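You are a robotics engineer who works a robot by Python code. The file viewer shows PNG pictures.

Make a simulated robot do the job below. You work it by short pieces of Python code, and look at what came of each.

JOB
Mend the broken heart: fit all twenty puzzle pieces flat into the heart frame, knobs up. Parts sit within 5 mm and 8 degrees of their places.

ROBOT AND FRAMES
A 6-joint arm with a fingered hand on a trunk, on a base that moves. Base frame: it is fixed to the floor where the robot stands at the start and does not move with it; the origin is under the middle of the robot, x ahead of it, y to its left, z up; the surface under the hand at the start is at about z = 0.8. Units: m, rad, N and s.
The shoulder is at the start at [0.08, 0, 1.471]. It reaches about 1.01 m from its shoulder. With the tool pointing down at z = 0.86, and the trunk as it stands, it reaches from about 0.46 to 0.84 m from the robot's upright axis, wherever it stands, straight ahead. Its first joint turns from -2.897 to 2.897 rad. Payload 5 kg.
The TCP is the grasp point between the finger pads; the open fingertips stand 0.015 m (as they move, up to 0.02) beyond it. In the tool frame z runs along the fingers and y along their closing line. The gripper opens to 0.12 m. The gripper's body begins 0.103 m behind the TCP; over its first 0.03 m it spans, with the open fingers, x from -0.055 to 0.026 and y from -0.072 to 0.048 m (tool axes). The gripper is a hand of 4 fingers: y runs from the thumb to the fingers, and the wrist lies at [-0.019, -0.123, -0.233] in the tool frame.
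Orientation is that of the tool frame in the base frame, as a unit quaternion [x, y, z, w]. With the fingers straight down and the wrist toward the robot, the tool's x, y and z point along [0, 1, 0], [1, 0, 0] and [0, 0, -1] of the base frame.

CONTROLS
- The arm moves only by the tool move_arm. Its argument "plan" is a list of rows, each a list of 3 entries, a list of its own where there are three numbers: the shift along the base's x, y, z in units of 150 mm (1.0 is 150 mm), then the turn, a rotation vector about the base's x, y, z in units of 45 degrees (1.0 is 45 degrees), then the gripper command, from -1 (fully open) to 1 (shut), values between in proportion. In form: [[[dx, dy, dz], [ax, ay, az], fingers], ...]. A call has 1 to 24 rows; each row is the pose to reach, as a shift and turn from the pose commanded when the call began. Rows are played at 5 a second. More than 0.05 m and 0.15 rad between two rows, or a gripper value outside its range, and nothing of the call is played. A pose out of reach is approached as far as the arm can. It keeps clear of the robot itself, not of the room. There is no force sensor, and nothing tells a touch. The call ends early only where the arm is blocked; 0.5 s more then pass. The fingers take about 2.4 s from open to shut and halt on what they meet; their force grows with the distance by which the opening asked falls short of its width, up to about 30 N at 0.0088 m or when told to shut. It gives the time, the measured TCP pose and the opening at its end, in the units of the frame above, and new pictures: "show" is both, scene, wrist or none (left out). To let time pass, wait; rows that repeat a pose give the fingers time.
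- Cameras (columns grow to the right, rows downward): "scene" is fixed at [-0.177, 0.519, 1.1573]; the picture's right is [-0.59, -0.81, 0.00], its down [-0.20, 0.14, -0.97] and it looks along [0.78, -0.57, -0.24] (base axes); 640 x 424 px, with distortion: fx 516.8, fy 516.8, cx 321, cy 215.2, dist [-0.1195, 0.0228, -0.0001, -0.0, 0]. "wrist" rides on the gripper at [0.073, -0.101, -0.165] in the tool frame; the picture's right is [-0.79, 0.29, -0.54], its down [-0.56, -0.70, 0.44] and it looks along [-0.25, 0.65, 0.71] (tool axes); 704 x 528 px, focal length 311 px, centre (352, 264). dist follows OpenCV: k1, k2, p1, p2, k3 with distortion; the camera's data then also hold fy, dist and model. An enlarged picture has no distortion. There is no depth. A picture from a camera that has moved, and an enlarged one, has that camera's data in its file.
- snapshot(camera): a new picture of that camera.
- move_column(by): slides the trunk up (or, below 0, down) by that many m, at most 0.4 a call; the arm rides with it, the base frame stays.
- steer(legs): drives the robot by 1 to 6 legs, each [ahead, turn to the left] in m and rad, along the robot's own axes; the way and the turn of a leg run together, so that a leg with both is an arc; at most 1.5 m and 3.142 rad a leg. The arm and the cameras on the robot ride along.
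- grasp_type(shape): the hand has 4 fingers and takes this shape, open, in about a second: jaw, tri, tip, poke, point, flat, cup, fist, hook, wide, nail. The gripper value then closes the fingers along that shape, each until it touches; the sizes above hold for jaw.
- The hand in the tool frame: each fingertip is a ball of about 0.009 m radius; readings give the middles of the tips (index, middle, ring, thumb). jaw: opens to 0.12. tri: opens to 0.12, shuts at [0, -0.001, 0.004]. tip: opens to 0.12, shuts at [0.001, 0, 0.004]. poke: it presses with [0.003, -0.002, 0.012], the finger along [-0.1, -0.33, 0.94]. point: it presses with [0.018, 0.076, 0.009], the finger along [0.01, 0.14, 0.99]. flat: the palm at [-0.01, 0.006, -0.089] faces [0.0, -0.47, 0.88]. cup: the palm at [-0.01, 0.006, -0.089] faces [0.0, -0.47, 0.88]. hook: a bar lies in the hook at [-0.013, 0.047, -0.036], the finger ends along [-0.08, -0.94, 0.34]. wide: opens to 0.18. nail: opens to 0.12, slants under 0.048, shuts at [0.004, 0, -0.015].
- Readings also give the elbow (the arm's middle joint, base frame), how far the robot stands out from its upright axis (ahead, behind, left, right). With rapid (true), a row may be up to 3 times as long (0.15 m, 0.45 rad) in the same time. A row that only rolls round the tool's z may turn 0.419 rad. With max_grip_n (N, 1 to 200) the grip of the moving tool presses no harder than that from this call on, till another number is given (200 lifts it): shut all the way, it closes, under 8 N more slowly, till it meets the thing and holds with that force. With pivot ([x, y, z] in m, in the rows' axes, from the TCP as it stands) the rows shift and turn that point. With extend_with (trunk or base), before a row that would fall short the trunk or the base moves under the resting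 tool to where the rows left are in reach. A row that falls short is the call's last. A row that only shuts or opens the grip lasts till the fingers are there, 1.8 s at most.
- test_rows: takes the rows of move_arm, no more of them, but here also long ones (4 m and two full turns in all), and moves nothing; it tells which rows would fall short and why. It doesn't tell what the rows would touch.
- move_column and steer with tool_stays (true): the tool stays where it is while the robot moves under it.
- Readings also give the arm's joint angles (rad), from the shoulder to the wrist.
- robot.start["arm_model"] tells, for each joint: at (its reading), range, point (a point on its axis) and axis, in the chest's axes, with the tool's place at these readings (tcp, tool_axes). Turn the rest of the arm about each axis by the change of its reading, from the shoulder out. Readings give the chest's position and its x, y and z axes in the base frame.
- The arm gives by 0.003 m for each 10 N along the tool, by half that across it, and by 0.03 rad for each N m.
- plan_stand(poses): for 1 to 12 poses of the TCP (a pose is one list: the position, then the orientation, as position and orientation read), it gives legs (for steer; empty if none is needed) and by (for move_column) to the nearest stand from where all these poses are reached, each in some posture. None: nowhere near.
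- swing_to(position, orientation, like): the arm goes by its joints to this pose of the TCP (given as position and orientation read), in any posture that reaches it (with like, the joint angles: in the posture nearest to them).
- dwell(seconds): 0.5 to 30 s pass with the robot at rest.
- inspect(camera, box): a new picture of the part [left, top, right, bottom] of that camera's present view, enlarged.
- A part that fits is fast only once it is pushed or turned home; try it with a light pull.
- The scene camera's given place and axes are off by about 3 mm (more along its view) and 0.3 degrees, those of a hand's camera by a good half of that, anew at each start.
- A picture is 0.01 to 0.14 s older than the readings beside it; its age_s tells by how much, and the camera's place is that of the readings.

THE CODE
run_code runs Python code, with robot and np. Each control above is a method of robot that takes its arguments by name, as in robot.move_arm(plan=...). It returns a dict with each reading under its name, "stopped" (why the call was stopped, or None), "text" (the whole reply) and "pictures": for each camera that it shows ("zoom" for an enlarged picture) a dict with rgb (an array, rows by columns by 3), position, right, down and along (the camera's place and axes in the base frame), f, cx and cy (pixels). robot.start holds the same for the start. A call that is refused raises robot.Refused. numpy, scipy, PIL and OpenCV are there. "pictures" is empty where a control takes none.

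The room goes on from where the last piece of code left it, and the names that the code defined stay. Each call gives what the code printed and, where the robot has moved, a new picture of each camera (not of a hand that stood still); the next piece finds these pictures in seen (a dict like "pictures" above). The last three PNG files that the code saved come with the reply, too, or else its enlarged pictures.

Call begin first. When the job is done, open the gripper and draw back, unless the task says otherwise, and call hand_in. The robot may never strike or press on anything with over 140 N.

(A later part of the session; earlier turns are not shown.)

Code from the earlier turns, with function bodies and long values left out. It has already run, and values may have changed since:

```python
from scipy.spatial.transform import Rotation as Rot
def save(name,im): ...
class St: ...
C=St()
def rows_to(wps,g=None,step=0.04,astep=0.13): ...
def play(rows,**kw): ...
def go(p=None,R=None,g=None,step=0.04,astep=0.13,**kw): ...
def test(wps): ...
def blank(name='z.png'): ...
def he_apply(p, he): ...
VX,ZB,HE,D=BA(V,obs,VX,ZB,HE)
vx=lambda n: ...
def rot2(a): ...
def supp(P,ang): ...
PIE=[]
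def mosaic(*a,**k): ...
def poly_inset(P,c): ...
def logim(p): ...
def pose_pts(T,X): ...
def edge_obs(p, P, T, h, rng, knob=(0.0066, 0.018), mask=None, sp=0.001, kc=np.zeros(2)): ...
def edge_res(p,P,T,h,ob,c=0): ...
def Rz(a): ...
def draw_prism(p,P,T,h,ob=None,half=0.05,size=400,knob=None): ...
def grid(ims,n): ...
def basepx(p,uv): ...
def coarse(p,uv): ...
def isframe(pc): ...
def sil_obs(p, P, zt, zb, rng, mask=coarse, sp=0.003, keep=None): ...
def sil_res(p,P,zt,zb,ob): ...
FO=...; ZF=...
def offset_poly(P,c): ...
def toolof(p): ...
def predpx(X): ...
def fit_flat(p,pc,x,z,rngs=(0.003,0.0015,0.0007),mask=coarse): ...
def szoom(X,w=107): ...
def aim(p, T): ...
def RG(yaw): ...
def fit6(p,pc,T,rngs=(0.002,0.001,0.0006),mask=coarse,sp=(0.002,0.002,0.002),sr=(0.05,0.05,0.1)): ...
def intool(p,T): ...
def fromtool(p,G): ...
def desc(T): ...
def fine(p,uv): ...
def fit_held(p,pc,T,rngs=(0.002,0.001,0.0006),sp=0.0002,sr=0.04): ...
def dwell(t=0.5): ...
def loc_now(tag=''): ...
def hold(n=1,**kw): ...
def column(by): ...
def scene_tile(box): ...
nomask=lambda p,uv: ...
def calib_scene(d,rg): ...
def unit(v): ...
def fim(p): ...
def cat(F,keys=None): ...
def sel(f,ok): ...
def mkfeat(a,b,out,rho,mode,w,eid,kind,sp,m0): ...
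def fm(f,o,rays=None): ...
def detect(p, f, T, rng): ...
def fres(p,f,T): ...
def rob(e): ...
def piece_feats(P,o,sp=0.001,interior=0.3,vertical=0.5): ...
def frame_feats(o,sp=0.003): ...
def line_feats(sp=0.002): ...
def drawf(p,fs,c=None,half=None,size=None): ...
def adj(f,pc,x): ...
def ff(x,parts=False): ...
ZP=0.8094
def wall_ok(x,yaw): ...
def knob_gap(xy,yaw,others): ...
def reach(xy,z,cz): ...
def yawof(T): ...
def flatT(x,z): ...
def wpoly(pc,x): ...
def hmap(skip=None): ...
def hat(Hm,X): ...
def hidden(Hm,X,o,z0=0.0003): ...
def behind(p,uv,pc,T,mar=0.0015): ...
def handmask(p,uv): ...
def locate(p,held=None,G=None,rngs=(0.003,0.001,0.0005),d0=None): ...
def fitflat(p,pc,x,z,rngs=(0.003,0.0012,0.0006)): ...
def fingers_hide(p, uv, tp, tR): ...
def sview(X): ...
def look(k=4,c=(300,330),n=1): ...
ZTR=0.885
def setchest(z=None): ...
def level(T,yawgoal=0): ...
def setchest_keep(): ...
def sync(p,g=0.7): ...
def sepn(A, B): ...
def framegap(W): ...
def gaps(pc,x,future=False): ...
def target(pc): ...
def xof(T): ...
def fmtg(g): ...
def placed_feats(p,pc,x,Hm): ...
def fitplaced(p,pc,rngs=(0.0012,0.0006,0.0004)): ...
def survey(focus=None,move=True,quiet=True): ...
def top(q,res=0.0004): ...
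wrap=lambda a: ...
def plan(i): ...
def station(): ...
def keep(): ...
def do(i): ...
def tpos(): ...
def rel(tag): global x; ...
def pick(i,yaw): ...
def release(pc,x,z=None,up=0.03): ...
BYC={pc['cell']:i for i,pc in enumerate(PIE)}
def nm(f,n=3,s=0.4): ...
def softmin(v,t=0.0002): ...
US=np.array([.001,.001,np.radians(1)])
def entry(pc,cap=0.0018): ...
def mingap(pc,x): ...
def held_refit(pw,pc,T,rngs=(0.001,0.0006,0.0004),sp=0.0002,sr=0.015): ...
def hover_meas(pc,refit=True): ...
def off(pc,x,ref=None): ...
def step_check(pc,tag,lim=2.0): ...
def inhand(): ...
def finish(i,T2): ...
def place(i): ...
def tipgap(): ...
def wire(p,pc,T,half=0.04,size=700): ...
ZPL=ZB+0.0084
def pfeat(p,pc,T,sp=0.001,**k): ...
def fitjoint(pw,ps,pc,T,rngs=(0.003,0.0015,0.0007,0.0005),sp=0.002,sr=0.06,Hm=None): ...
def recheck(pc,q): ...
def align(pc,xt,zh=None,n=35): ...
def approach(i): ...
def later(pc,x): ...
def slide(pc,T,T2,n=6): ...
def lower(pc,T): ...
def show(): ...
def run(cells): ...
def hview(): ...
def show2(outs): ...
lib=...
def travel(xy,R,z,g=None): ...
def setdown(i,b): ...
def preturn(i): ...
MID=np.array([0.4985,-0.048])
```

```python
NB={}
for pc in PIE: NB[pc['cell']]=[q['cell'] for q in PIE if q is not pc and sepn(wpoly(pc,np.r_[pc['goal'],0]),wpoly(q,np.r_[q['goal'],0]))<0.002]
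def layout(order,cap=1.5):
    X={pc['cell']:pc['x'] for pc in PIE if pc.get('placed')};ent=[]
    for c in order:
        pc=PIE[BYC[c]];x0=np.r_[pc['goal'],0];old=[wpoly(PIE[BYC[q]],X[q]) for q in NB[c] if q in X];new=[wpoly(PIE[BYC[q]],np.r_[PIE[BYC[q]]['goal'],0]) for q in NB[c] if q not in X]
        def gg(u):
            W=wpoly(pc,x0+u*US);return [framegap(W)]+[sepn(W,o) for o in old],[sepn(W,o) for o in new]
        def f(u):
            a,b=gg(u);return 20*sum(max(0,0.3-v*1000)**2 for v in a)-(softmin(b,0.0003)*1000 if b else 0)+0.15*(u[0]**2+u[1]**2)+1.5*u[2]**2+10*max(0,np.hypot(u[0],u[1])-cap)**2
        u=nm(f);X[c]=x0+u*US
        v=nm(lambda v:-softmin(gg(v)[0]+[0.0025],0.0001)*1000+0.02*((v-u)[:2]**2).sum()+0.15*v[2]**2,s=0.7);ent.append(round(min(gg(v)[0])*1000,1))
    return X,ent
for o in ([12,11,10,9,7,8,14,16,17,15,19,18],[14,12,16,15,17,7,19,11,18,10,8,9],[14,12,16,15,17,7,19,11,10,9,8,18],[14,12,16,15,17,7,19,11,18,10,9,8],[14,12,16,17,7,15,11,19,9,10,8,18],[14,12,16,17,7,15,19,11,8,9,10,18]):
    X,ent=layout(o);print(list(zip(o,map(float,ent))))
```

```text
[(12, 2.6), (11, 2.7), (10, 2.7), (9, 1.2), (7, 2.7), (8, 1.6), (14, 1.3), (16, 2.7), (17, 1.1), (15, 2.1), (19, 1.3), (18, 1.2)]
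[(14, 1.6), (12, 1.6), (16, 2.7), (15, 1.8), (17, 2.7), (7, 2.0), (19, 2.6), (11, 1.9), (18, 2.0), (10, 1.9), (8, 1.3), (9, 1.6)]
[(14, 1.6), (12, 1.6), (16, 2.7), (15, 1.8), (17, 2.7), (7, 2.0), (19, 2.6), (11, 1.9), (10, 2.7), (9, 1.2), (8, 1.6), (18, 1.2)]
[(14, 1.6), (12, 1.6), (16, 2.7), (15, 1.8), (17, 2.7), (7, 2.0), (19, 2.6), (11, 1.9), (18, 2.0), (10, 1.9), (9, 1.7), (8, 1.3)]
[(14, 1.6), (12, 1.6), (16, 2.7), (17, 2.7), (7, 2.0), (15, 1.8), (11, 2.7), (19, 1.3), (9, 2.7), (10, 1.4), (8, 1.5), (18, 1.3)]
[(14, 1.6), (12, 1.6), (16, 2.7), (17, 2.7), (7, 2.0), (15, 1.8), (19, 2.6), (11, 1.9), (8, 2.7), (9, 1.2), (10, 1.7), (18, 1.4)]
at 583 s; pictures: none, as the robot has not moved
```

```python
REST=[14,12,16,15,17,7,19,11,18,10,9,8]
def relayout():
    o=[c for c in REST if not PIE[BYC[c]].get('placed')];X,ent=layout(o)
    for c in o: PIE[BYC[c]]['xp']=X[c]
    print([(c,((X[c]-np.r_[PIE[BYC[c]]['goal'],0])/US).round(1).tolist(),float(e)) for c,e in zip(o,ent)])
relayout()
run([14,12])
```

```text
[(14, [1.4, 0.5, 0.0], 1.6), (12, [0.3, 0.6, -0.0], 1.6), (16, [-0.0, -0.3, 0.0], 2.7), (15, [0.4, -0.2, -0.0], 1.8), (17, [0.9, -0.8, 0.0], 2.7), (7, [0.6, -1.4, 0.0], 2.0), (19, [1.4, 0.5, 0.0], 2.6), (11, [0.7, 1.2, -0.0], 1.9), (18, [1.0, 0.0, -0.0], 2.0), (10, [0.6, 1.4, -0.0], 1.9), (9, [-0.6, 0.2, -0.0], 1.7), (8, [0.0, 0.0, 0.0], 1.3)]
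pick 7 yaw 45 seen off [-1.9  0.9 -0. ] fit 1.00 of 133 aim [-0.5  0.9  0. ]
  tries 1 off [0.5 0.3 0. ] z 0.8275 width 0.0104 in tool [ 2.2  1.7 16.1] fit 0.93
  lifted [572.46  43.94 833.32] mm, tilt [-1.87 -1.09] yaw 163.64 (73, 114, 0, 0)
  set down [ 0.4979 -0.0474] yaw 48.8 fit 0.96
piece 7 cell 14 turn -49 pick 19 place -30
pick 7 yaw 18.8 seen off [-0.1  1.3  0.3] fit 0.95 of 141 aim [0.8 2.8 0. ]
  tries 2 off [-0.2 -0.9 -0. ] z 0.8260 width 0.0047 in tool [ 1.6  0.2 16.7] fit 1.00
  lifted [499.25 -45.33 833.01] mm, tilt [0.33 0.96] yaw 50.19 (85, 114, 0, 0)
  in hand [ 481.73 -382.28  831.67] mm, tilt [ 3.16 -1.71] yaw -2.99 (77, 112, 87, 115) [112, 112, 112, 112, 112] loc 0.04 dG [ 0.58 -1.01 -0.5 ]
  in hand [ 482.24 -382.93  831.58] mm, tilt [0.23 0.28] yaw 3.71 (76, 105, 93, 114) [124] loc 0.04 dG [-0.69 -0.08  0.01]
  entry [-2.03 -0.3  -0.23] 0:2.29 1:1.41 13:1.41
  hold changed 0.31 mm [ 0.5 -0.4  0.1] (82, 116, 70, 102)
  aligned [-0.15, 1.2] err [-0.21  0.14  0.22] tilt [-0.6 -0.1] gaps 0:2.49 1:1.60 13:1.20 loc 0.05
  entered: height 5.20 off [-2.7  -0.6  -0.91] in-hand change [-0.39 -0.26  0.01] 1.5 deg (98, 110)
  low: height 1.08 off [-2.68 -0.52 -0.88] in-hand change [-0.36 -0.16  0.  ] 1.2 deg (57, 78)
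  slide: height 0.94 off [-0.05  0.75  1.64] in-hand change [0.03 0.09 0.  ] 1.2 deg (51, 71)
  slide: height -0.03 off [ 0.55 -0.1   0.7 ] in-hand change [-0.05 -0.02 -0.  ] 1.2 deg (48, 70)
  opened: off [ 0.81 -1.43  1.2 ] sd 0.21
  cell 14 off snug [ 0.65 -1.46 -0.12] moved [ 0.1  -1.37 -0.83] fit 0.98/113 sd 0.10 UNUSED 0:0.11 1:-0.59 13:2.79
  cell 1 off snug [-0.19 -0.49 -0.03] moved [ 0.18 -0.36  0.43] fit 0.85/137 sd 0.07  
  took 206 s chest 1.4285
pick 6 yaw -65 seen off [-0.8  0.4  0.1] fit 0.96 of 179 aim [-0.2  0.2  0. ]
  tries 1 off [ 0.6 -0.2 -0. ] z 0.8263 width 0.0089 in tool [ 2.2  0.9 16.8] fit 0.92
  lifted [570.97 131.59 833.52] mm, tilt [-1.23  1.33] yaw -86.10 (123, 125, 0, 0)
  set down [ 0.4991 -0.0497] yaw 1.8 fit 1.00
piece 6 cell 12 turn -2 pick -23 place -25
pick 6 yaw -23.2 seen off [ 0.1 -0.2  0. ] fit 1.00 of 158 aim [-0.8 -0.2  0. ]
  tries 1 off [-0.3  0.   0. ] z 0.8266 width 0.0056 in tool [ 1.2  1.8 15.7] fit 1.00
  lifted [501.2  -51.32 832.35] mm, tilt [1.7  0.68] yaw 3.63 (138, 139, 0, 0)
  in hand [ 481.42 -384.74  832.41] mm, tilt [1.57 0.14] yaw -0.46 (96, 139, 88, 90) [126, 125, 125, 126, 125] loc 0.04 dG [ 0.26 -0.32 -0.  ]
  in hand [ 482.34 -384.69  832.28] mm, tilt [-0.02 -0.1 ] yaw -0.32 (93, 139, 102, 111) [145] loc 0.04 dG [-0.07 -0.    0.08]
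  entry [-1.25 -2.56  0.25] F:1.84 14:1.93 13:1.93
  aligned [1.37, 1.26] err [-0.53  0.42  0.28] tilt [-0.2 -0.3] gaps F:1.26 14:2.63 13:2.28 loc 0.07
  entered: height 4.98 off [-1.99 -2.24  0.05] in-hand change [-0.07 -0.01  0.01] 1.2 deg (139, 139)
  low: height 1.15 off [-2.16 -2.27 -0.12] in-hand change [-0.3   0.08 -0.05] 1.3 deg (42, 80)
  slide: height 1.02 off [-0.25 -0.3   0.32] in-hand change [-0.05 -0.01  0.  ] 0.6 deg (86, 91)
  slide: height -0.02 off [0.22 0.04 0.07] in-hand change [-0.14 -0.22 -0.01] 1.1 deg (77, 92)
  opened: off [ 0.02 -0.13  1.34] sd 0.23
  cell 12 off snug [ 0.11 -0.18  0.76] moved [-0.11 -0.21  0.69] fit 0.92/128 sd 0.10 UNUSED F:0.25 14:2.20 13:-0.09
  cell 13 off snug [-0.38  0.22 -0.17] moved [ 0.45 -0.   -0.14] fit 1.00/111 sd 0.08  
  took 188 s chest 1.4244
at 693 s; pictures: scene, wrist, a.png
```

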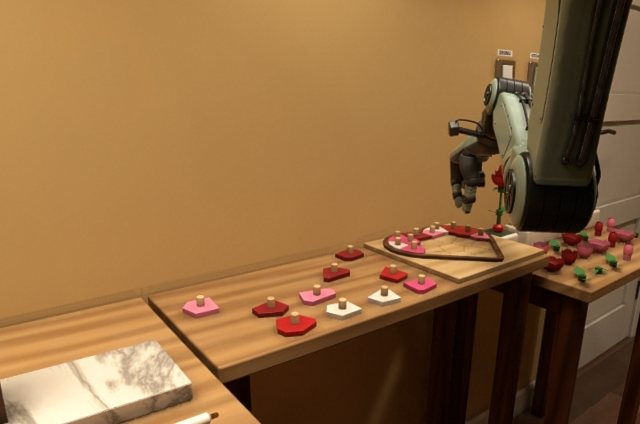

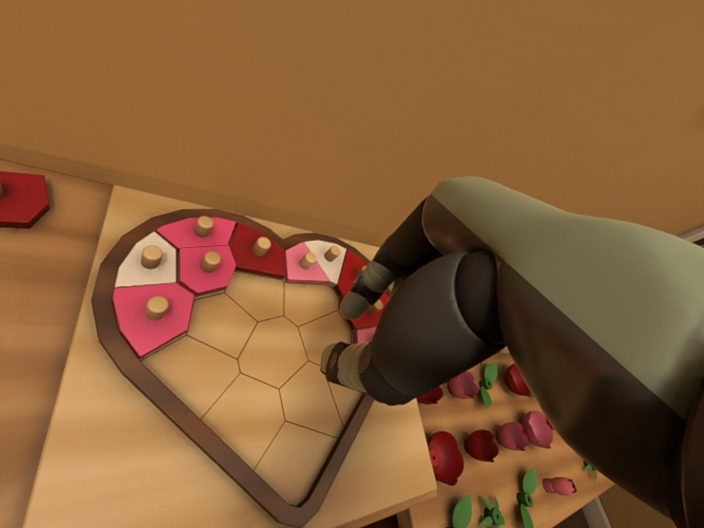

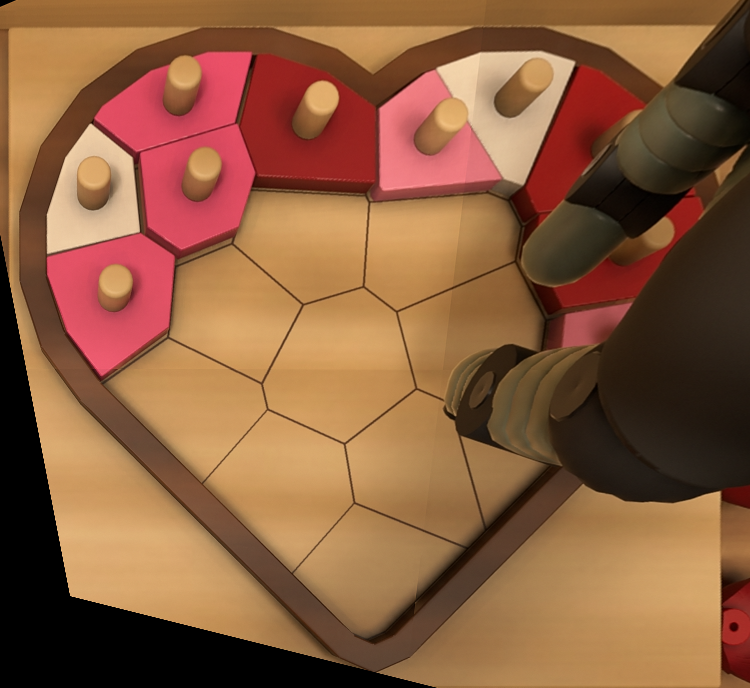

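```python
lib=r'''
def survey(focus=None,move=True,quiet=True,q=None):
    if move:
        g=PIE[focus]['goal'] if focus is not None else np.array([0.55,-0.36])
        travel(np.array([np.clip(g[0]-0.04,0.48,0.56),np.clip(g[1]-0.09,-0.46,-0.40)]),RG(-30),0.92);dwell(1)
    if q is None:
        pts=predpx(np.c_[FO,np.full(len(FO),ZF)]);box=(max(0,pts[:,0].min()-5),max(0,pts[:,1].min()-5),min(469,pts[:,0].max()+5),min(528,pts[:,1].max()+5))
        q=locate(he_apply(mosaic(box,3),HE))
    fs=[]
    for i,pc in enumerate(PIE):
        if not pc.get('placed'): continue
        res=[]
        for rngs in ((0.0007,0.0005,0.0004),(0.0022,0.0012,0.0006,0.0004)):
            x,f,r,sd=fitplaced(q,pc,rngs);res.append((np.exp(-(r/0.0002)**2).sum(),x,f,r,sd))
        _,x,f,r,sd=max(res,key=lambda a:a[0]);good=(abs(r)<0.00025).mean() if len(r) else 0
        mv=(x-pc['x'])*[1000,1000,57.3];use=good>0.65 and sd<0.15
        if use: pc['x']=x
        if f is not None: fs.append((f,flatT(x,ZPL)))
        if i==focus or not quiet or (abs(mv).max()>0.45 and use) or (sd<0.15 and not use): print('  cell',pc['cell'],'off nominal',off(pc,x,np.r_[pc['goal'],0]),'moved',mv.round(2),'fit %.2f/%d sd %.2f'%(good,len(r),sd),'' if use else 'UNUSED',fmtg(gaps(pc,x)) if i==focus else '')
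    C.sv=q;C.svf=fs;sync(q);return q
'''
open('lib10.py','w').write(lib);exec(lib)
survey(move=False,quiet=False);relayout()
run([16,15])
```

```text
cell 3 off nominal [ 0.87 -0.11  0.81] moved [0. 0. 0.] fit 0.99/120 sd 0.07  
  cell 0 off nominal [ 1.02 -0.01 -0.06] moved [ 0.   -0.01 -0.02] fit 0.98/112 sd 0.07  
  cell 4 off nominal [ 0.02 -0.26 -0.42] moved [-0.33 -0.42 -0.12] fit 1.00/72 sd 0.15 UNUSED 
  cell 6 off nominal [ 0.36 -1.2   0.62] moved [0. 0. 0.] fit 0.00/0 sd 9.00 UNUSED 
  cell 12 off nominal [0.43 0.44 0.75] moved [-0.11 -0.21  0.7 ] fit 0.91/131 sd 0.10  
  cell 14 off nominal [ 2.1  -1.02 -0.15] moved [ 0.13 -1.4  -0.85] fit 0.83/137 sd 0.10  
  cell 5 off nominal [ 0.78 -0.52 -0.68] moved [0. 0. 0.] fit 0.00/0 sd 9.00 UNUSED 
  cell 2 off nominal [-0.3  -0.73  0.89] moved [-0.    0.   -0.01] fit 0.84/147 sd 0.09  
  cell 1 off nominal [ 0.11 -0.54 -0.08] moved [ 0.01  0.04 -0.01] fit 0.96/134 sd 0.08  
  cell 13 off nominal [-0.01  0.71 -0.17] moved [ 0.   -0.01  0.  ] fit 1.00/111 sd 0.08  
[(16, [0.0, -0.3, 0.0], 2.7), (15, [0.7, -0.3, -0.0], 1.2), (17, [0.9, -0.8, -0.0], 2.7), (7, [0.6, -1.4, 0.0], 2.1), (19, [1.4, 0.5, 0.0], 2.6), (11, [0.4, 1.1, -0.0], 1.9), (18, [1.3, 0.3, -0.0], 1.9), (10, [0.6, 1.4, -0.0], 2.0), (9, [-0.6, 0.2, -0.0], 1.7), (8, [0.0, 0.0, 0.0], 1.5)]
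piece 12 cell 16 turn 16 pick -41 place -25
pick 12 yaw -41.4 seen off [-0.9  1.  -0.1] fit 1.00 of 158 aim [-1.2 -0.6  0. ]
  tries 1 off [-0.   1.2  0. ] z 0.8275 width 0.0058 in tool [ 1.2 -1.1 15.5] fit 1.00
  lifted [496.7   43.19 834.43] mm, tilt [ 0.67 -0.34] yaw -15.28 (133, 133, 0, 0)
  in hand [ 480.54 -381.31  835.89] mm, tilt [ 0.08 -0.53] yaw 0.06 (118, 136, 133, 153) [145, 144, 145, 144, 145] loc 0.04 dG [ 0.12 -0.08  0.16]
  entry [-1.84  1.51  0.19] 4:2.76 5:2.11 2:2.07
  aligned [2.15, 1.58] err [-0.45 -0.44 -0.19] tilt [ 0.6 -0. ] gaps 4:2.58 5:1.58 2:2.48 loc 0.03
  entered: height 5.66 off [-2.08  0.9   0.06] in-hand change [ 0.22 -0.04  0.01] 0.4 deg (133, 135)
  low: height 0.12 off [-1.95  0.44  0.  ] in-hand change [ 0.29 -0.24  0.02] 0.9 deg (135, 135)
  slide: height 0.91 off [-0.56  0.85  0.21] in-hand change [ 0.19 -0.04  0.02] 0.3 deg (133, 135)
  slide: height 0.79 off [ 1.   -0.47  0.12] in-hand change [ 0.15 -0.07  0.01] 0.4 deg (134, 135)
  slide: height 0.56 off [0.18 0.07 0.23] in-hand change [ 0.15 -0.07  0.02] 0.4 deg (134, 135)
  opened: off [ 0.27 -0.18 -0.19] sd 0.12
  cell 4 off nominal [ 0.59 -0.33 -0.21] moved [ 0.25 -0.49  0.09] fit 0.98/112 sd 0.09  
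  cell 2 off nominal [ 0.36 -0.71  0.76] moved [ 0.66  0.02 -0.14] fit 1.00/98 sd 0.08  
  cell 16 off nominal [ 0.41 -0.58 -0.05] moved [ 0.22 -0.33 -0.28] fit 0.98/170 sd 0.06  3:1.20 4:0.77 5:0.81 2:0.59 1:3.35
  took 146 s chest 1.4252
piece 11 cell 15 turn -17 pick -8 place -25
pick 11 yaw -8.2 seen off [-0.9 -0.2 -0.2] fit 0.92 of 157 aim [1.5 1.  0. ]
  tries 1 off [-0.1  0.8  0. ] z 0.8260 width 0.0052 in tool [ 1.3  1.2 16.1] fit 0.95
  lifted [499.26 132.28 833.03] mm, tilt [0.14 0.86] yaw 20.44 (110, 128, 0, 0)
  in hand [ 481.12 -382.82  832.47] mm, tilt [-0.66  0.08] yaw -0.80 (104, 129, 91, 117) [142, 142, 142, 142, 142] loc 0.04 dG [ 0.99 -0.08 -0.39]
  entry [-1.98  0.11 -0.05] 14:1.25 2:2.28 16:1.25 1:2.25
  aligned [0.39, 0.48, 0.77, 0.9, 0.98, -0.02, 0.35, 0.93, 1.06] err [-0.1   0.19 -0.25] tilt [-0.7  0.1] gaps 14:1.06 2:2.48 16:1.36 1:2.35 loc 0.03
  entered: height 4.99 off [-2.07  0.33 -0.64] in-hand change [ 0.07  0.16 -0.  ] 0.6 deg (100, 120)
  low: height 0.96 off [-2.15 -0.04 -0.61] in-hand change [-0.06 -0.08  0.01] 0.5 deg (95, 109)
  slide: height 0.55 off [-0.15 -0.31 -0.68] in-hand change [-0.09 -0.06 -0.  ] 0.6 deg (99, 109)
  slide: height 0.40 off [ 0.39  0.34 -0.44] in-hand change [-0.15 -0.12 -0.  ] 0.7 deg (102, 109)
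  opened: off [0.16 0.47 0.04] sd 0.18
  cell 15 off nominal [0.77 0.03 0.13] moved [-0.36 -0.05  0.56] fit 0.97/141 sd 0.09  14:0.43 2:1.51 16:1.52 1:0.18
  took 186 s chest 1.4266
at 771 s; pictures: scene, wrist, a.png
```

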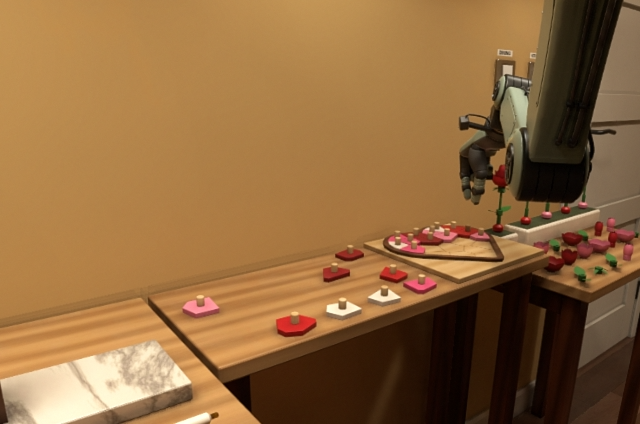

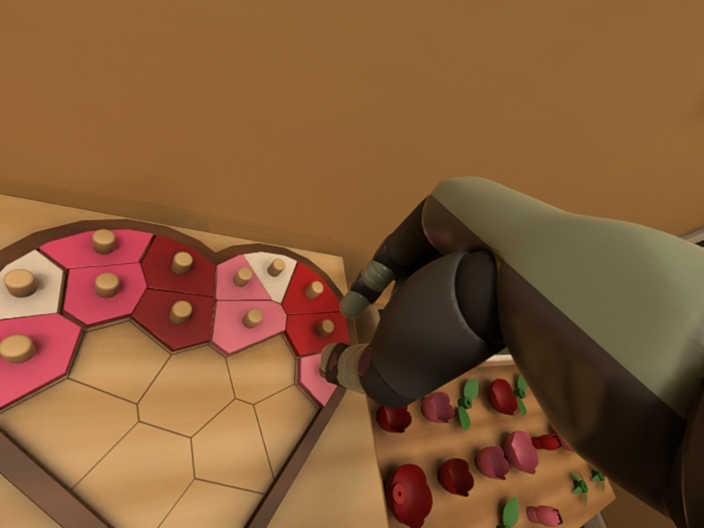

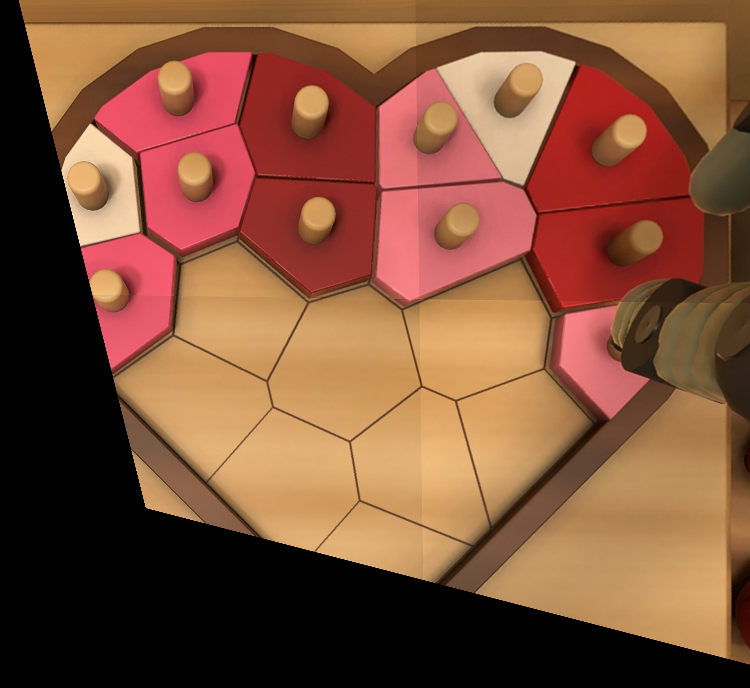

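```python
lib=r'''
def station():
    pc=PIE[C.held];T=(C.p+C.R@C.G[0],C.R@C.G[1]);R=Rz(-yawof(T))@C.R
    K=np.array([q['x'][:2] for q in PIE if q.get('placed')]);rad=np.linalg.norm(pc['P'],axis=1).max()
    for st in (np.array([0.48,-0.385]),np.array([0.46,-0.36]),np.array([0.435,-0.455])):
        if np.linalg.norm(K-st,axis=1).min()>max(rad,0.035)+0.016: break
    travel(st,R,0.850)
    for it in range(3):
        T=inhand();sync(C.lq)
        if T[1][2,2]>np.cos(np.radians(0.7)): break
        if it<2: go(R=level(T))
    return T
'''
open('lib11.py','w').write(lib);exec(lib)
relayout();run([17,19])
```

```text
[(17, [1.0, -0.8, 0.0], 2.6), (7, [0.6, -1.4, 0.0], 2.1), (19, [1.4, 0.5, 0.0], 2.6), (11, [0.5, 1.1, -0.0], 1.9), (18, [1.4, 0.1, 0.0], 2.0), (10, [0.6, 1.4, -0.0], 2.1), (9, [-0.6, 0.2, -0.0], 1.7), (8, [0.0, 0.0, 0.0], 1.5)]
piece 4 cell 17 turn 10 pick -35 place -25
pick 4 yaw -34.8 seen off [-2.4  0.  -0. ] fit 0.93 of 151 aim [0.1 0.4 0. ]
  tries 1 off [-0.6  0.4  0. ] z 0.8267 width 0.0058 in tool [ 0.6 -0.9 15.8] fit 0.90
  lifted [ 639.59 -148.72  831.48] mm, tilt [0.27 0.7 ] yaw -9.55 (92, 102, 0, 0)
  in hand [ 479.77 -381.96  833.77] mm, tilt [0.51 0.96] yaw -0.13 (101, 124, 98, 125) [157, 157, 157, 157, 157] loc 0.05 dG [ 0.04 -0.29 -0.59]
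  in hand [ 479.28 -382.25  833.  ] mm, tilt [1.07 0.11] yaw -2.52 (94, 111, 91, 126) [146] loc 0.05 dG [ 0.37 -0.29  0.48]
  in hand [ 480.09 -382.3   833.55] mm, tilt [-0.24 -0.35] yaw 0.75 (94, 117, 99, 124) [151] loc 0.05 dG [-0.11  0.07  0.11]
  entry [-2.35  1.11  0.04] 6:2.05 5:2.48 16:2.03
  aligned [1.29] err [ 0.06 -0.78  0.08] tilt [-0.7 -0.3] gaps 6:1.29 5:1.75 16:2.24 loc 0.03
  entered: height 4.83 off [-2.43 -0.42  3.87] in-hand change [-0.11 -0.46  0.01] 3.8 deg (106, 107)
Traceback (most recent call last):
  File "code53", line 16, in <module>
    relayout();run([17,19])
               ~~~^^^^^^^^^
  File "code47", line 7, in run
    do(BYC[c]);outs.append((C.rc,C.out[1]))
    ~~^^^^^^^^
RuntimeError: piece may be caught
at 794 s; pictures: scene, wrist, err.png
```

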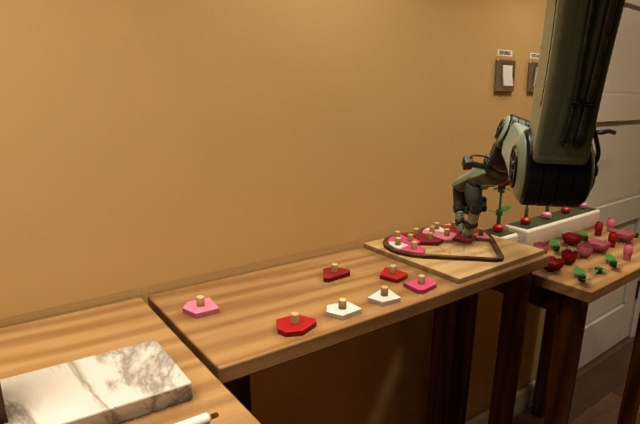

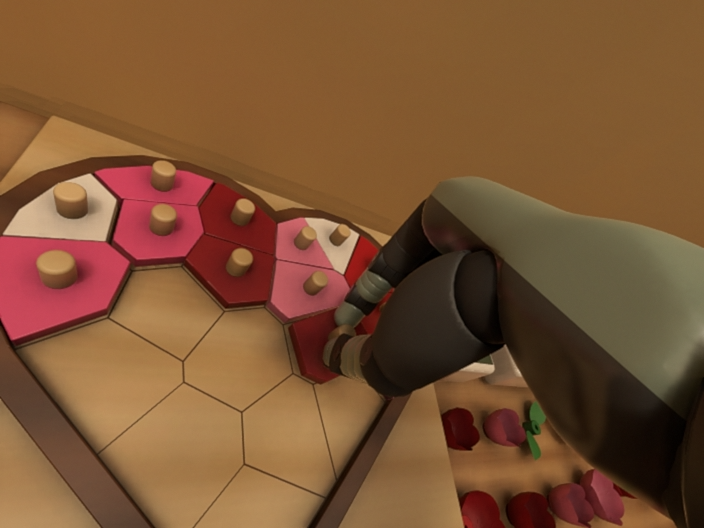

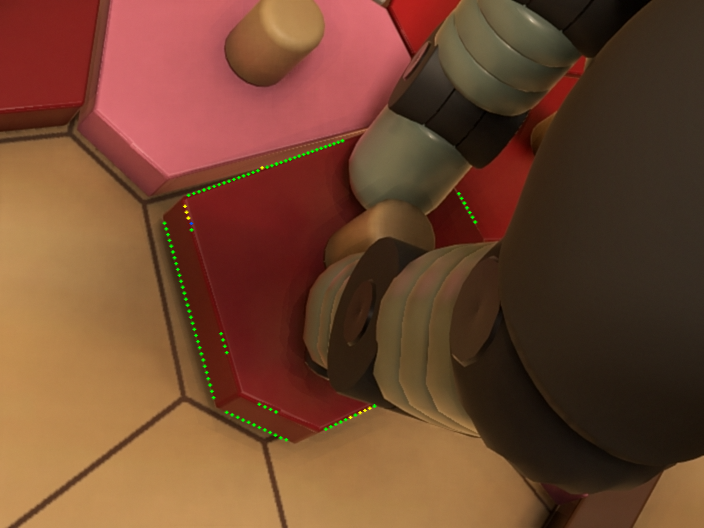

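```python
i=BYC[17];pc=PIE[i]
q,T,T2,ql=hover_meas(pc);print(desc(T));print(desc(T2),ql,fmtg(gaps(pc,xof(T2))))
C.G=intool(q,T2);T=recheck(pc,q);print(desc(T),fmtg(gaps(pc,xof(T))));save('a.png',C.rc)
```

```text
[ 542.15 -405.81  826.29] mm, tilt [-0.69 -0.26] yaw 0.11
[ 542.04 -406.27  826.3 ] mm, tilt [-0.25  0.39] yaw 3.87 (105, 106) 6:0.10 5:0.76 16:0.95
[ 542.1  -406.33  826.16] mm, tilt [-0.8   0.15] yaw 4.03 6:0.06 5:0.64 16:0.76
at 794 s; pictures: a.png
```

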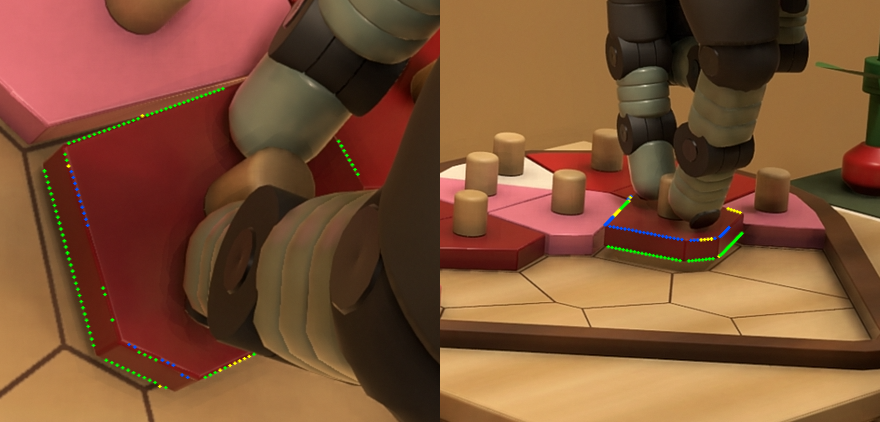

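```python
lib=r'''
def step_check(pc,tag,lim=2.0):
    dwell(0.6);q,T,T2,ql=hover_meas(pc)
    if ql[0]<0.8*ql[1] or Rot.from_matrix(T2[1]@T[1].T).magnitude()>np.radians(2):
        T3,f3,q3=held_refit(C.pw,pc,T,rngs=(0.0025,0.0012,0.0006,0.0004),sp=0.0004)
        if q3[0]>ql[0]: T2,ql=T3,q3;C.pic=drawf(C.pw,[(f3,T3)])
    rv=np.degrees(Rot.from_matrix(T2[1]@T[1].T).as_rotvec());tl=np.hypot(rv[0],rv[1])
    print('  %s: height %.2f'%(tag,(T[0][2]-ZPL)*1000),'off',off(pc,xof(T2)),'in-hand change',((T2[0]-T[0])*1000).round(2),'tilt %.1f roll %.1f'%(tl,rv[2]),ql)
    if tl>lim or ql[0]<0.5*ql[1]: save('err.png',C.pic);raise RuntimeError('piece may be caught')
    if abs(rv[2])>2 and tag in ('entered','low'): C.G=intool(q,T2);T=T2
    return T,T2
'''
open('lib12.py','w').write(lib);exec(lib)
column(ZPL+0.0012-T[0][2]);T,T2=step_check(pc,'low',4)
T,T2=slide(pc,T,T2);finish(i,T2)
relayout();run([19])
```

```text
low: height 1.41 off [-2.53 -0.27  1.73] in-hand change [-0.12  0.27 -0.05] tilt 0.4 roll -2.3 (108, 108)
  slide: height 0.56 off [-0.81 -0.51  0.  ] in-hand change [ 0.03  0.03 -0.01] tilt 0.2 roll -0.4 (112, 112)
  slide: height 1.29 off [ 0.35  1.04 -0.25] in-hand change [ 0.02  0.03 -0.02] tilt 0.2 roll -0.6 (108, 109)
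  slide: height 0.12 off [ 1.35  0.21 -0.01] in-hand change [ 0.16 -0.02  0.01] tilt 0.3 roll -0.4 (75, 84)
  slide: height 0.76 off [-1.63 -1.01 -0.35] in-hand change [ 0.03  0.01 -0.01] tilt 0.2 roll -0.7 (108, 108)
  slide: height 0.32 off [ 0.72 -0.16 -0.66] in-hand change [ 0.01 -0.   -0.01] tilt 0.3 roll -1.0 (108, 108)
  opened: off [ 0.29 -0.33 -0.7 ] sd 0.12
  cell 17 off nominal [ 1.76 -0.99 -0.69] moved [ 0.   -0.03 -0.03] fit 0.47/193 sd 0.10 UNUSED 6:1.14 5:0.01 16:-0.60
  cell 16 off nominal [ 1.3  -0.08  0.4 ] moved [0.98 0.63 0.36] fit 0.67/128 sd 0.09  
[(7, [0.6, -1.4, 0.0], 2.3), (19, [1.4, 0.5, 0.0], 2.6), (11, [0.5, 1.1, -0.0], 1.9), (18, [1.4, 0.1, -0.0], 2.0), (10, [0.6, 1.4, -0.0], 2.1), (9, [-0.6, 0.2, -0.0], 1.7), (8, [0.0, 0.0, 0.0], 1.5)]
piece 17 cell 19 turn -29 pick 4 place -25
Traceback (most recent call last):
  File "code55", line 17, in <module>
    relayout();run([19])
               ~~~^^^^^^
  File "code47", line 7, in run
    do(BYC[c]);outs.append((C.rc,C.out[1]))
    ~~^^^^^^^^
RuntimeError: would fall short: row 3, 4 (row 3: the arm would meet the robot's body; short by 0.034 m and 0.017 rad; the last pose is in reach with the trunk moved by -0.15 m; with extend_with the robot looks for a place from which the rows are in reach)
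fingertips at the last pose, as now bent (base frame): [[0.447, 0.041, 0.851], [0.422, 0.026, 0.911], [0.419, 0.005, 0.921], [0.406, 0.036, 0.851]]
at 808 s; pictures: scene, wrist, 1746_zoom.png, 1747_zoom.png, 1748_zoom.png
```

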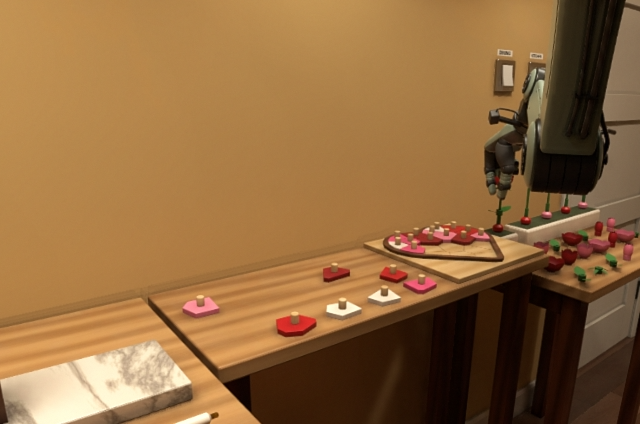

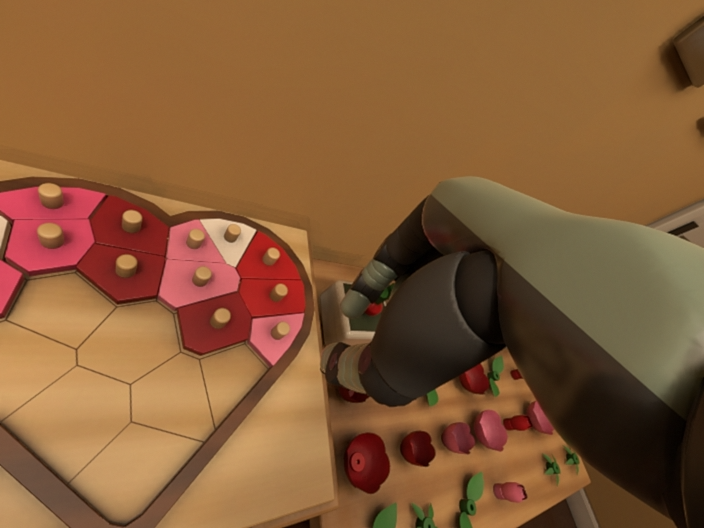

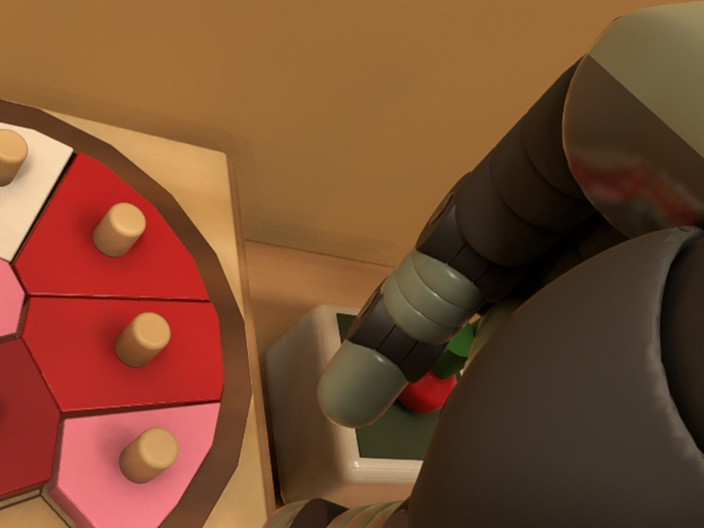

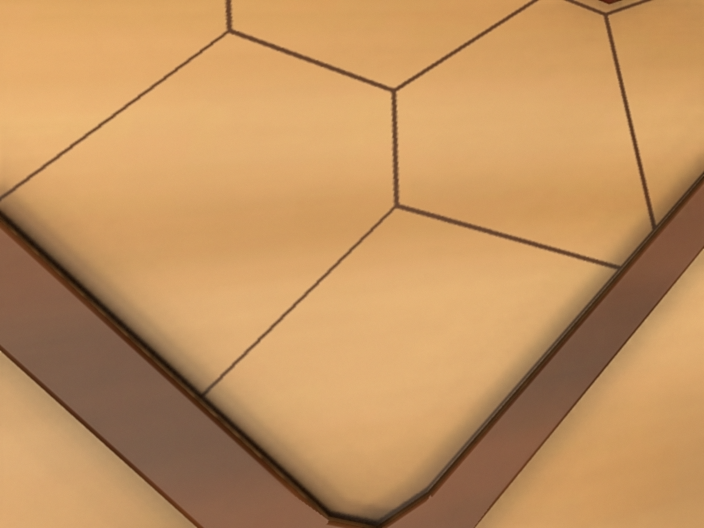

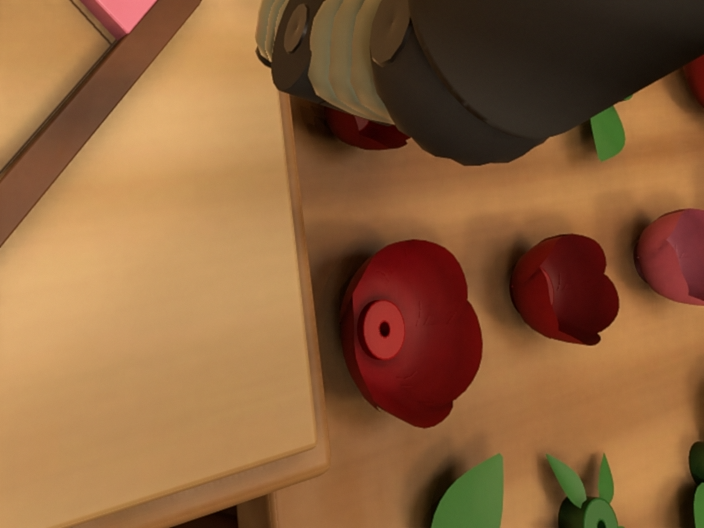

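```python
travel([0.55,-0.1],RG(-20),0.90);setchest()
for i in (16,17,18,19,5,8,13):
    pc=PIE[i];ok=[]
    for y in range(-80,66,5):
        R=RG(y);xy=pc['x'][:2]-[0.004,0]
        t=test([(np.r_[0.55,xy[1],0.89],R),(np.r_[xy,0.89],R),(np.r_[xy,0.822],R)])
        if 'every row is in reach' in t and y in pc['pickY']: ok.append(y)
    pc['pickY']=ok;print(i,pc['cell'],ok,plan(i))
blank()
```

```text
16 18 [-55, -50, -45, -40, -35, -30, -25, -20, 45, 50, 55, 60, 65] (np.float64(-138.46235218094026), None)
17 19 [-70, -65, -60, -55, -50, -45, 45, 50, 55, 60, 65] (np.float64(-29.31110931807021), None)
18 7 [-80, -75, -70, -65, -60, 25, 30, 35, 40, 45, 50, 55, 60, 65] (np.float64(-152.18017099946027), None)
19 11 [-80, -75, -70, -65, -60, -5, 0, 5, 10, 15, 20, 25, 30, 35, 40, 45, 50, 55] (np.float64(144.6253222334352), None)
5 10 [-75, -70, -65, -60, -55, -50, -45, -40, -35, -30, -25, -20, -15, -10, -5, 0, 5, 10, 15, 20, 25, 30, 35, 40, 45, 50, 55, 60, 65] (np.float64(-129.67183245324853), (np.float64(68.83591622662426), np.float64(59.67183245324853), -70))
8 8 [-80, -75, -70, -65, -60, -55, -50, -45, -40, -35, -30, -25, -20, -15, -10, -5, 0, 5, 10, 15, 20, 25, 30, 35, 40, 45, 50, 55, 60, 65] (np.float64(102.41807983288754), None)
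13 9 [-80, -75, -70, -65, -60, -55, -50, -45, -40, -35, -30, -25, -20, -15, -10, -5, 0, 5, 10, 15, 20, 25, 30, 35, 40, 45, 50, 55, 60, 65] (np.float64(-56.21659598417648), (np.float64(9.60829799208824), np.float64(31.21659598417648), -25))
at 811 s; pictures: scene, wrist, z.png
```

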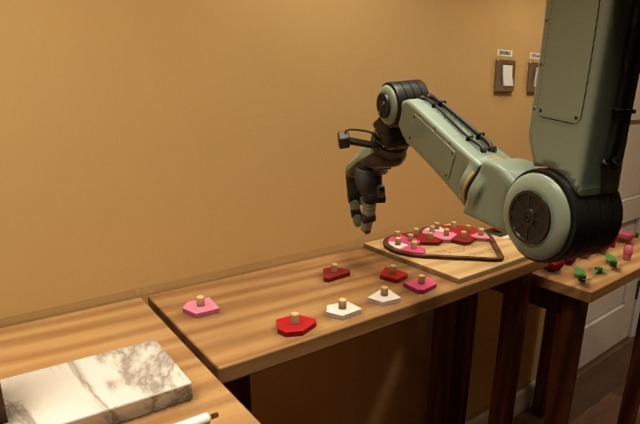

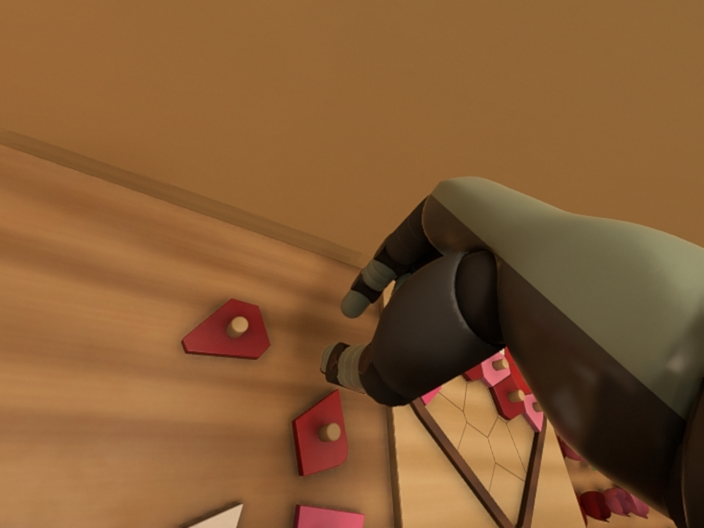

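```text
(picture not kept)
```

```python
lib=r'''
def travel(xy,R,z,g=None):
    zt=max(ZTR,z);xy=np.array(xy,float)
    for via,ts in ((None,()),(0.54,(0.15,0.85)),(0.55,(0,1))):
        w=[]
        if C.p[2]<zt-0.003: w.append((np.r_[C.p[:2],zt],C.R,None,0.015))
        rv=Rot.from_matrix(R@C.R.T).as_rotvec()
        for t in ts: w.append((np.r_[via,C.p[1]+t*(xy[1]-C.p[1]),zt],Rot.from_rotvec(rv*t).as_matrix()@C.R,g,0.035))
        w.append((np.r_[xy,zt],R,g,0.035))
        if z<zt-1e-4: w.append((np.r_[xy,z],R,None,0.015))
        t=test([(a[0],a[1]) for a in w])
        if 'every row is in reach' in t: return play(rows_to(w))
    raise RuntimeError(t)
def preturn(i):
    pc=PIE[i];D=wrap(-np.degrees(pc['x'][2]));c=[y for y in pc['pickY'] if -70<=y<=55 and y-5 in pc['pickY'] and y+5 in pc['pickY']]
    a=min(c) if D>0 else max(c)
    pick(i,a);setdown(i,float(np.clip(a+D,-65,50)))
'''
open('lib13.py','w').write(lib);exec(lib)
MID=np.array([0.525,0.05])
for pc in PIE: pc['placeY']=[y for y in pc['placeY'] if y>=-55]
run([19,7])
```

```text
pick 17 yaw 55 seen off [2.  3.9 0.1] fit 0.99 of 76 aim [1.6 4.5 0. ]
  tries 2 off [-0.6  0.4  0. ] z 0.8280 width 0.0055 in tool [ 1.2  3.6 17.5] fit 0.98
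  lifted [434.13  44.33 832.28] mm, tilt [0.39 0.1 ] yaw 29.99 (63, 64, 0, 0)
  set down [0.5232 0.0488] yaw -0.7 fit 0.82
piece 17 cell 19 turn 1 pick -21 place -20
pick 17 yaw -20.7 seen off [-2.3 -0.8  0.1] fit 0.98 of 87 aim [ 0.5 -0.6  0. ]
  tries 3 off [ 0.3 -1.2 -0. ] z 0.8253 width 0.006 in tool [ 2.   1.3 16.2] fit 0.83
  lifted [522.35  48.79 832.54] mm, tilt [ 1.63 -0.79] yaw -1.40 (98, 139, 0, 0)
  in hand [ 480.54 -384.34  834.3 ] mm, tilt [2.11 0.39] yaw -0.40 (92, 121, 116, 118) [158, 158, 158, 158, 158] loc 0.05 dG [ 0.18 -0.22 -0.5 ]
  in hand [ 482.23 -384.1   834.48] mm, tilt [ 0.13 -0.11] yaw -0.50 (93, 117, 112, 117) [158] loc 0.05 dG [ 0.04 -0.05 -0.09]
  entry [-2.54 -1.01 -0.07] 12:1.99 14:3.72 15:1.99
  aligned [0.37, 0.91, 1.34] err [-0.51  0.71  0.01] tilt [-0.  -0.1] gaps 12:1.34 14:3.92 15:2.84 loc 0.04
  entered: height 5.45 off [-2.8  -0.62  0.02] in-hand change [-0.01 -0.04  0.02] tilt 0.2 roll 0.1 (98, 117)
  low: height 0.58 off [-2.77 -0.89 -0.3 ] in-hand change [-0.03 -0.14  0.01] tilt 0.4 roll -0.2 (73, 85)
  slide: height 0.77 off [ 0.1   0.37 -0.45] in-hand change [ 0.01 -0.16  0.02] tilt 0.3 roll -0.4 (74, 91)
  opened: off [ 0.14 -0.05 -1.12] sd 0.24
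  cell 4 off nominal [ 0.59 -0.22 -0.26] moved [ 0.01  0.05 -0.1 ] fit 0.64/131 sd 0.13 UNUSED 
  cell 17 off nominal [ 1.28 -1.17 -0.74] moved [-0.48 -0.21 -0.08] fit 0.80/131 sd 0.08  
  cell 2 off nominal [ 0.4  -0.66  0.64] moved [-0.05 -0.03 -0.06] fit 0.53/110 sd 0.10 UNUSED 
  cell 15 off nominal [ 0.78  0.51 -0.14] moved [-0.03  0.46 -0.05] fit 0.95/133 sd 0.08  
  cell 1 off nominal [ 0.31 -0.52 -0.83] moved [-0.14 -0.18 -0.71] fit 0.89/122 sd 0.09  
  cell 19 off nominal [ 1.62  0.34 -0.73] moved [ 0.08 -0.48 -0.29] fit 1.00/165 sd 0.08  12:0.73 14:0.73 15:0.03
  took 198 s chest 1.4294
pick 18 yaw 55 seen off [1.8 1.5 2.9] fit 0.66 of 73 aim [0.6 0.5 0. ]
  tries 5 off [-0.4 -0.3 -0. ] z 0.8270 width 0.0087 in tool [-0.4  1.6 16.8] fit 0.96
  lifted [432.85 -47.45 832.05] mm, tilt [ 1.56 -3.1 ] yaw 153.20 (50, 51, 0, 0)
  set down [0.5255 0.0515] yaw 32.4 fit 0.99
piece 18 cell 7 turn -32 pick 7 place -25
pick 18 yaw 7.4 seen off [1.  2.6 0.2] fit 0.94 of 182 aim [0.8 6.2 0. ]
  tries 2 off [0.5 0.1 0. ] z 0.8272 width 0.0064 in tool [ 1.3 -0.3 15.9] fit 0.99
  lifted [527.14  55.46 835.25] mm, tilt [-0.58  0.18] yaw 34.92 (109, 154, 0, 0)
  in hand [ 482.14 -380.29  834.25] mm, tilt [0.2  0.47] yaw -1.94 (97, 141, 114, 114) [165, 165, 165, 165, 165] loc 0.05 dG [ 0.5  -0.21 -0.4 ]
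  entry [-1.27  3.07 -0.  ] F:1.58 6:3.64 17:1.62
  hold changed 0.18 mm [-0.3  0.2  2.3] (103, 155, 107, 112)
  aligned [0.17, 0.79, 0.83, 1.1, 1.07, 1.08, 1.05, 1.38] err [-0.52  0.45  0.25] tilt [0.1 0.6] gaps F:1.38 17:1.87 loc 0.04
  entered: height 5.05 off [-1.86  3.38  0.15] in-hand change [-0.02 -0.01  0.04] tilt 0.2 roll -0.1 (121, 151)
  low: height 1.10 off [-1.8   3.11  0.07] in-hand change [-0.04 -0.09  0.05] tilt 0.2 roll -0.2 (132, 155)
  slide: height 0.20 off [-0.95  0.65  0.12] in-hand change [0.2  0.12 0.03] tilt 0.5 roll -0.1 (147, 155)
  slide: height 1.02 off [-0.28  0.12  0.01] in-hand change [0.11 0.25 0.02] tilt 0.9 roll -0.2 (132, 155)
  opened: off [-0.43  0.16  0.14] sd 0.07
  cell 2 off nominal [ 0.46 -0.58  0.71] moved [ 0.01  0.05 -0.  ] fit 0.59/92 sd 0.09 UNUSED 
  cell 15 off nominal [ 0.8   0.05 -0.23] moved [ 0.01 -0.46 -0.09] fit 0.95/147 sd 0.08  
  cell 7 off nominal [ 0.12 -1.34  0.04] moved [-0.17 -0.04  0.02] fit 1.00/187 sd 0.05  F:0.02 6:1.01 17:2.05
  took 241 s chest 1.4291
at 934 s; pictures: scene, wrist, a.png
```

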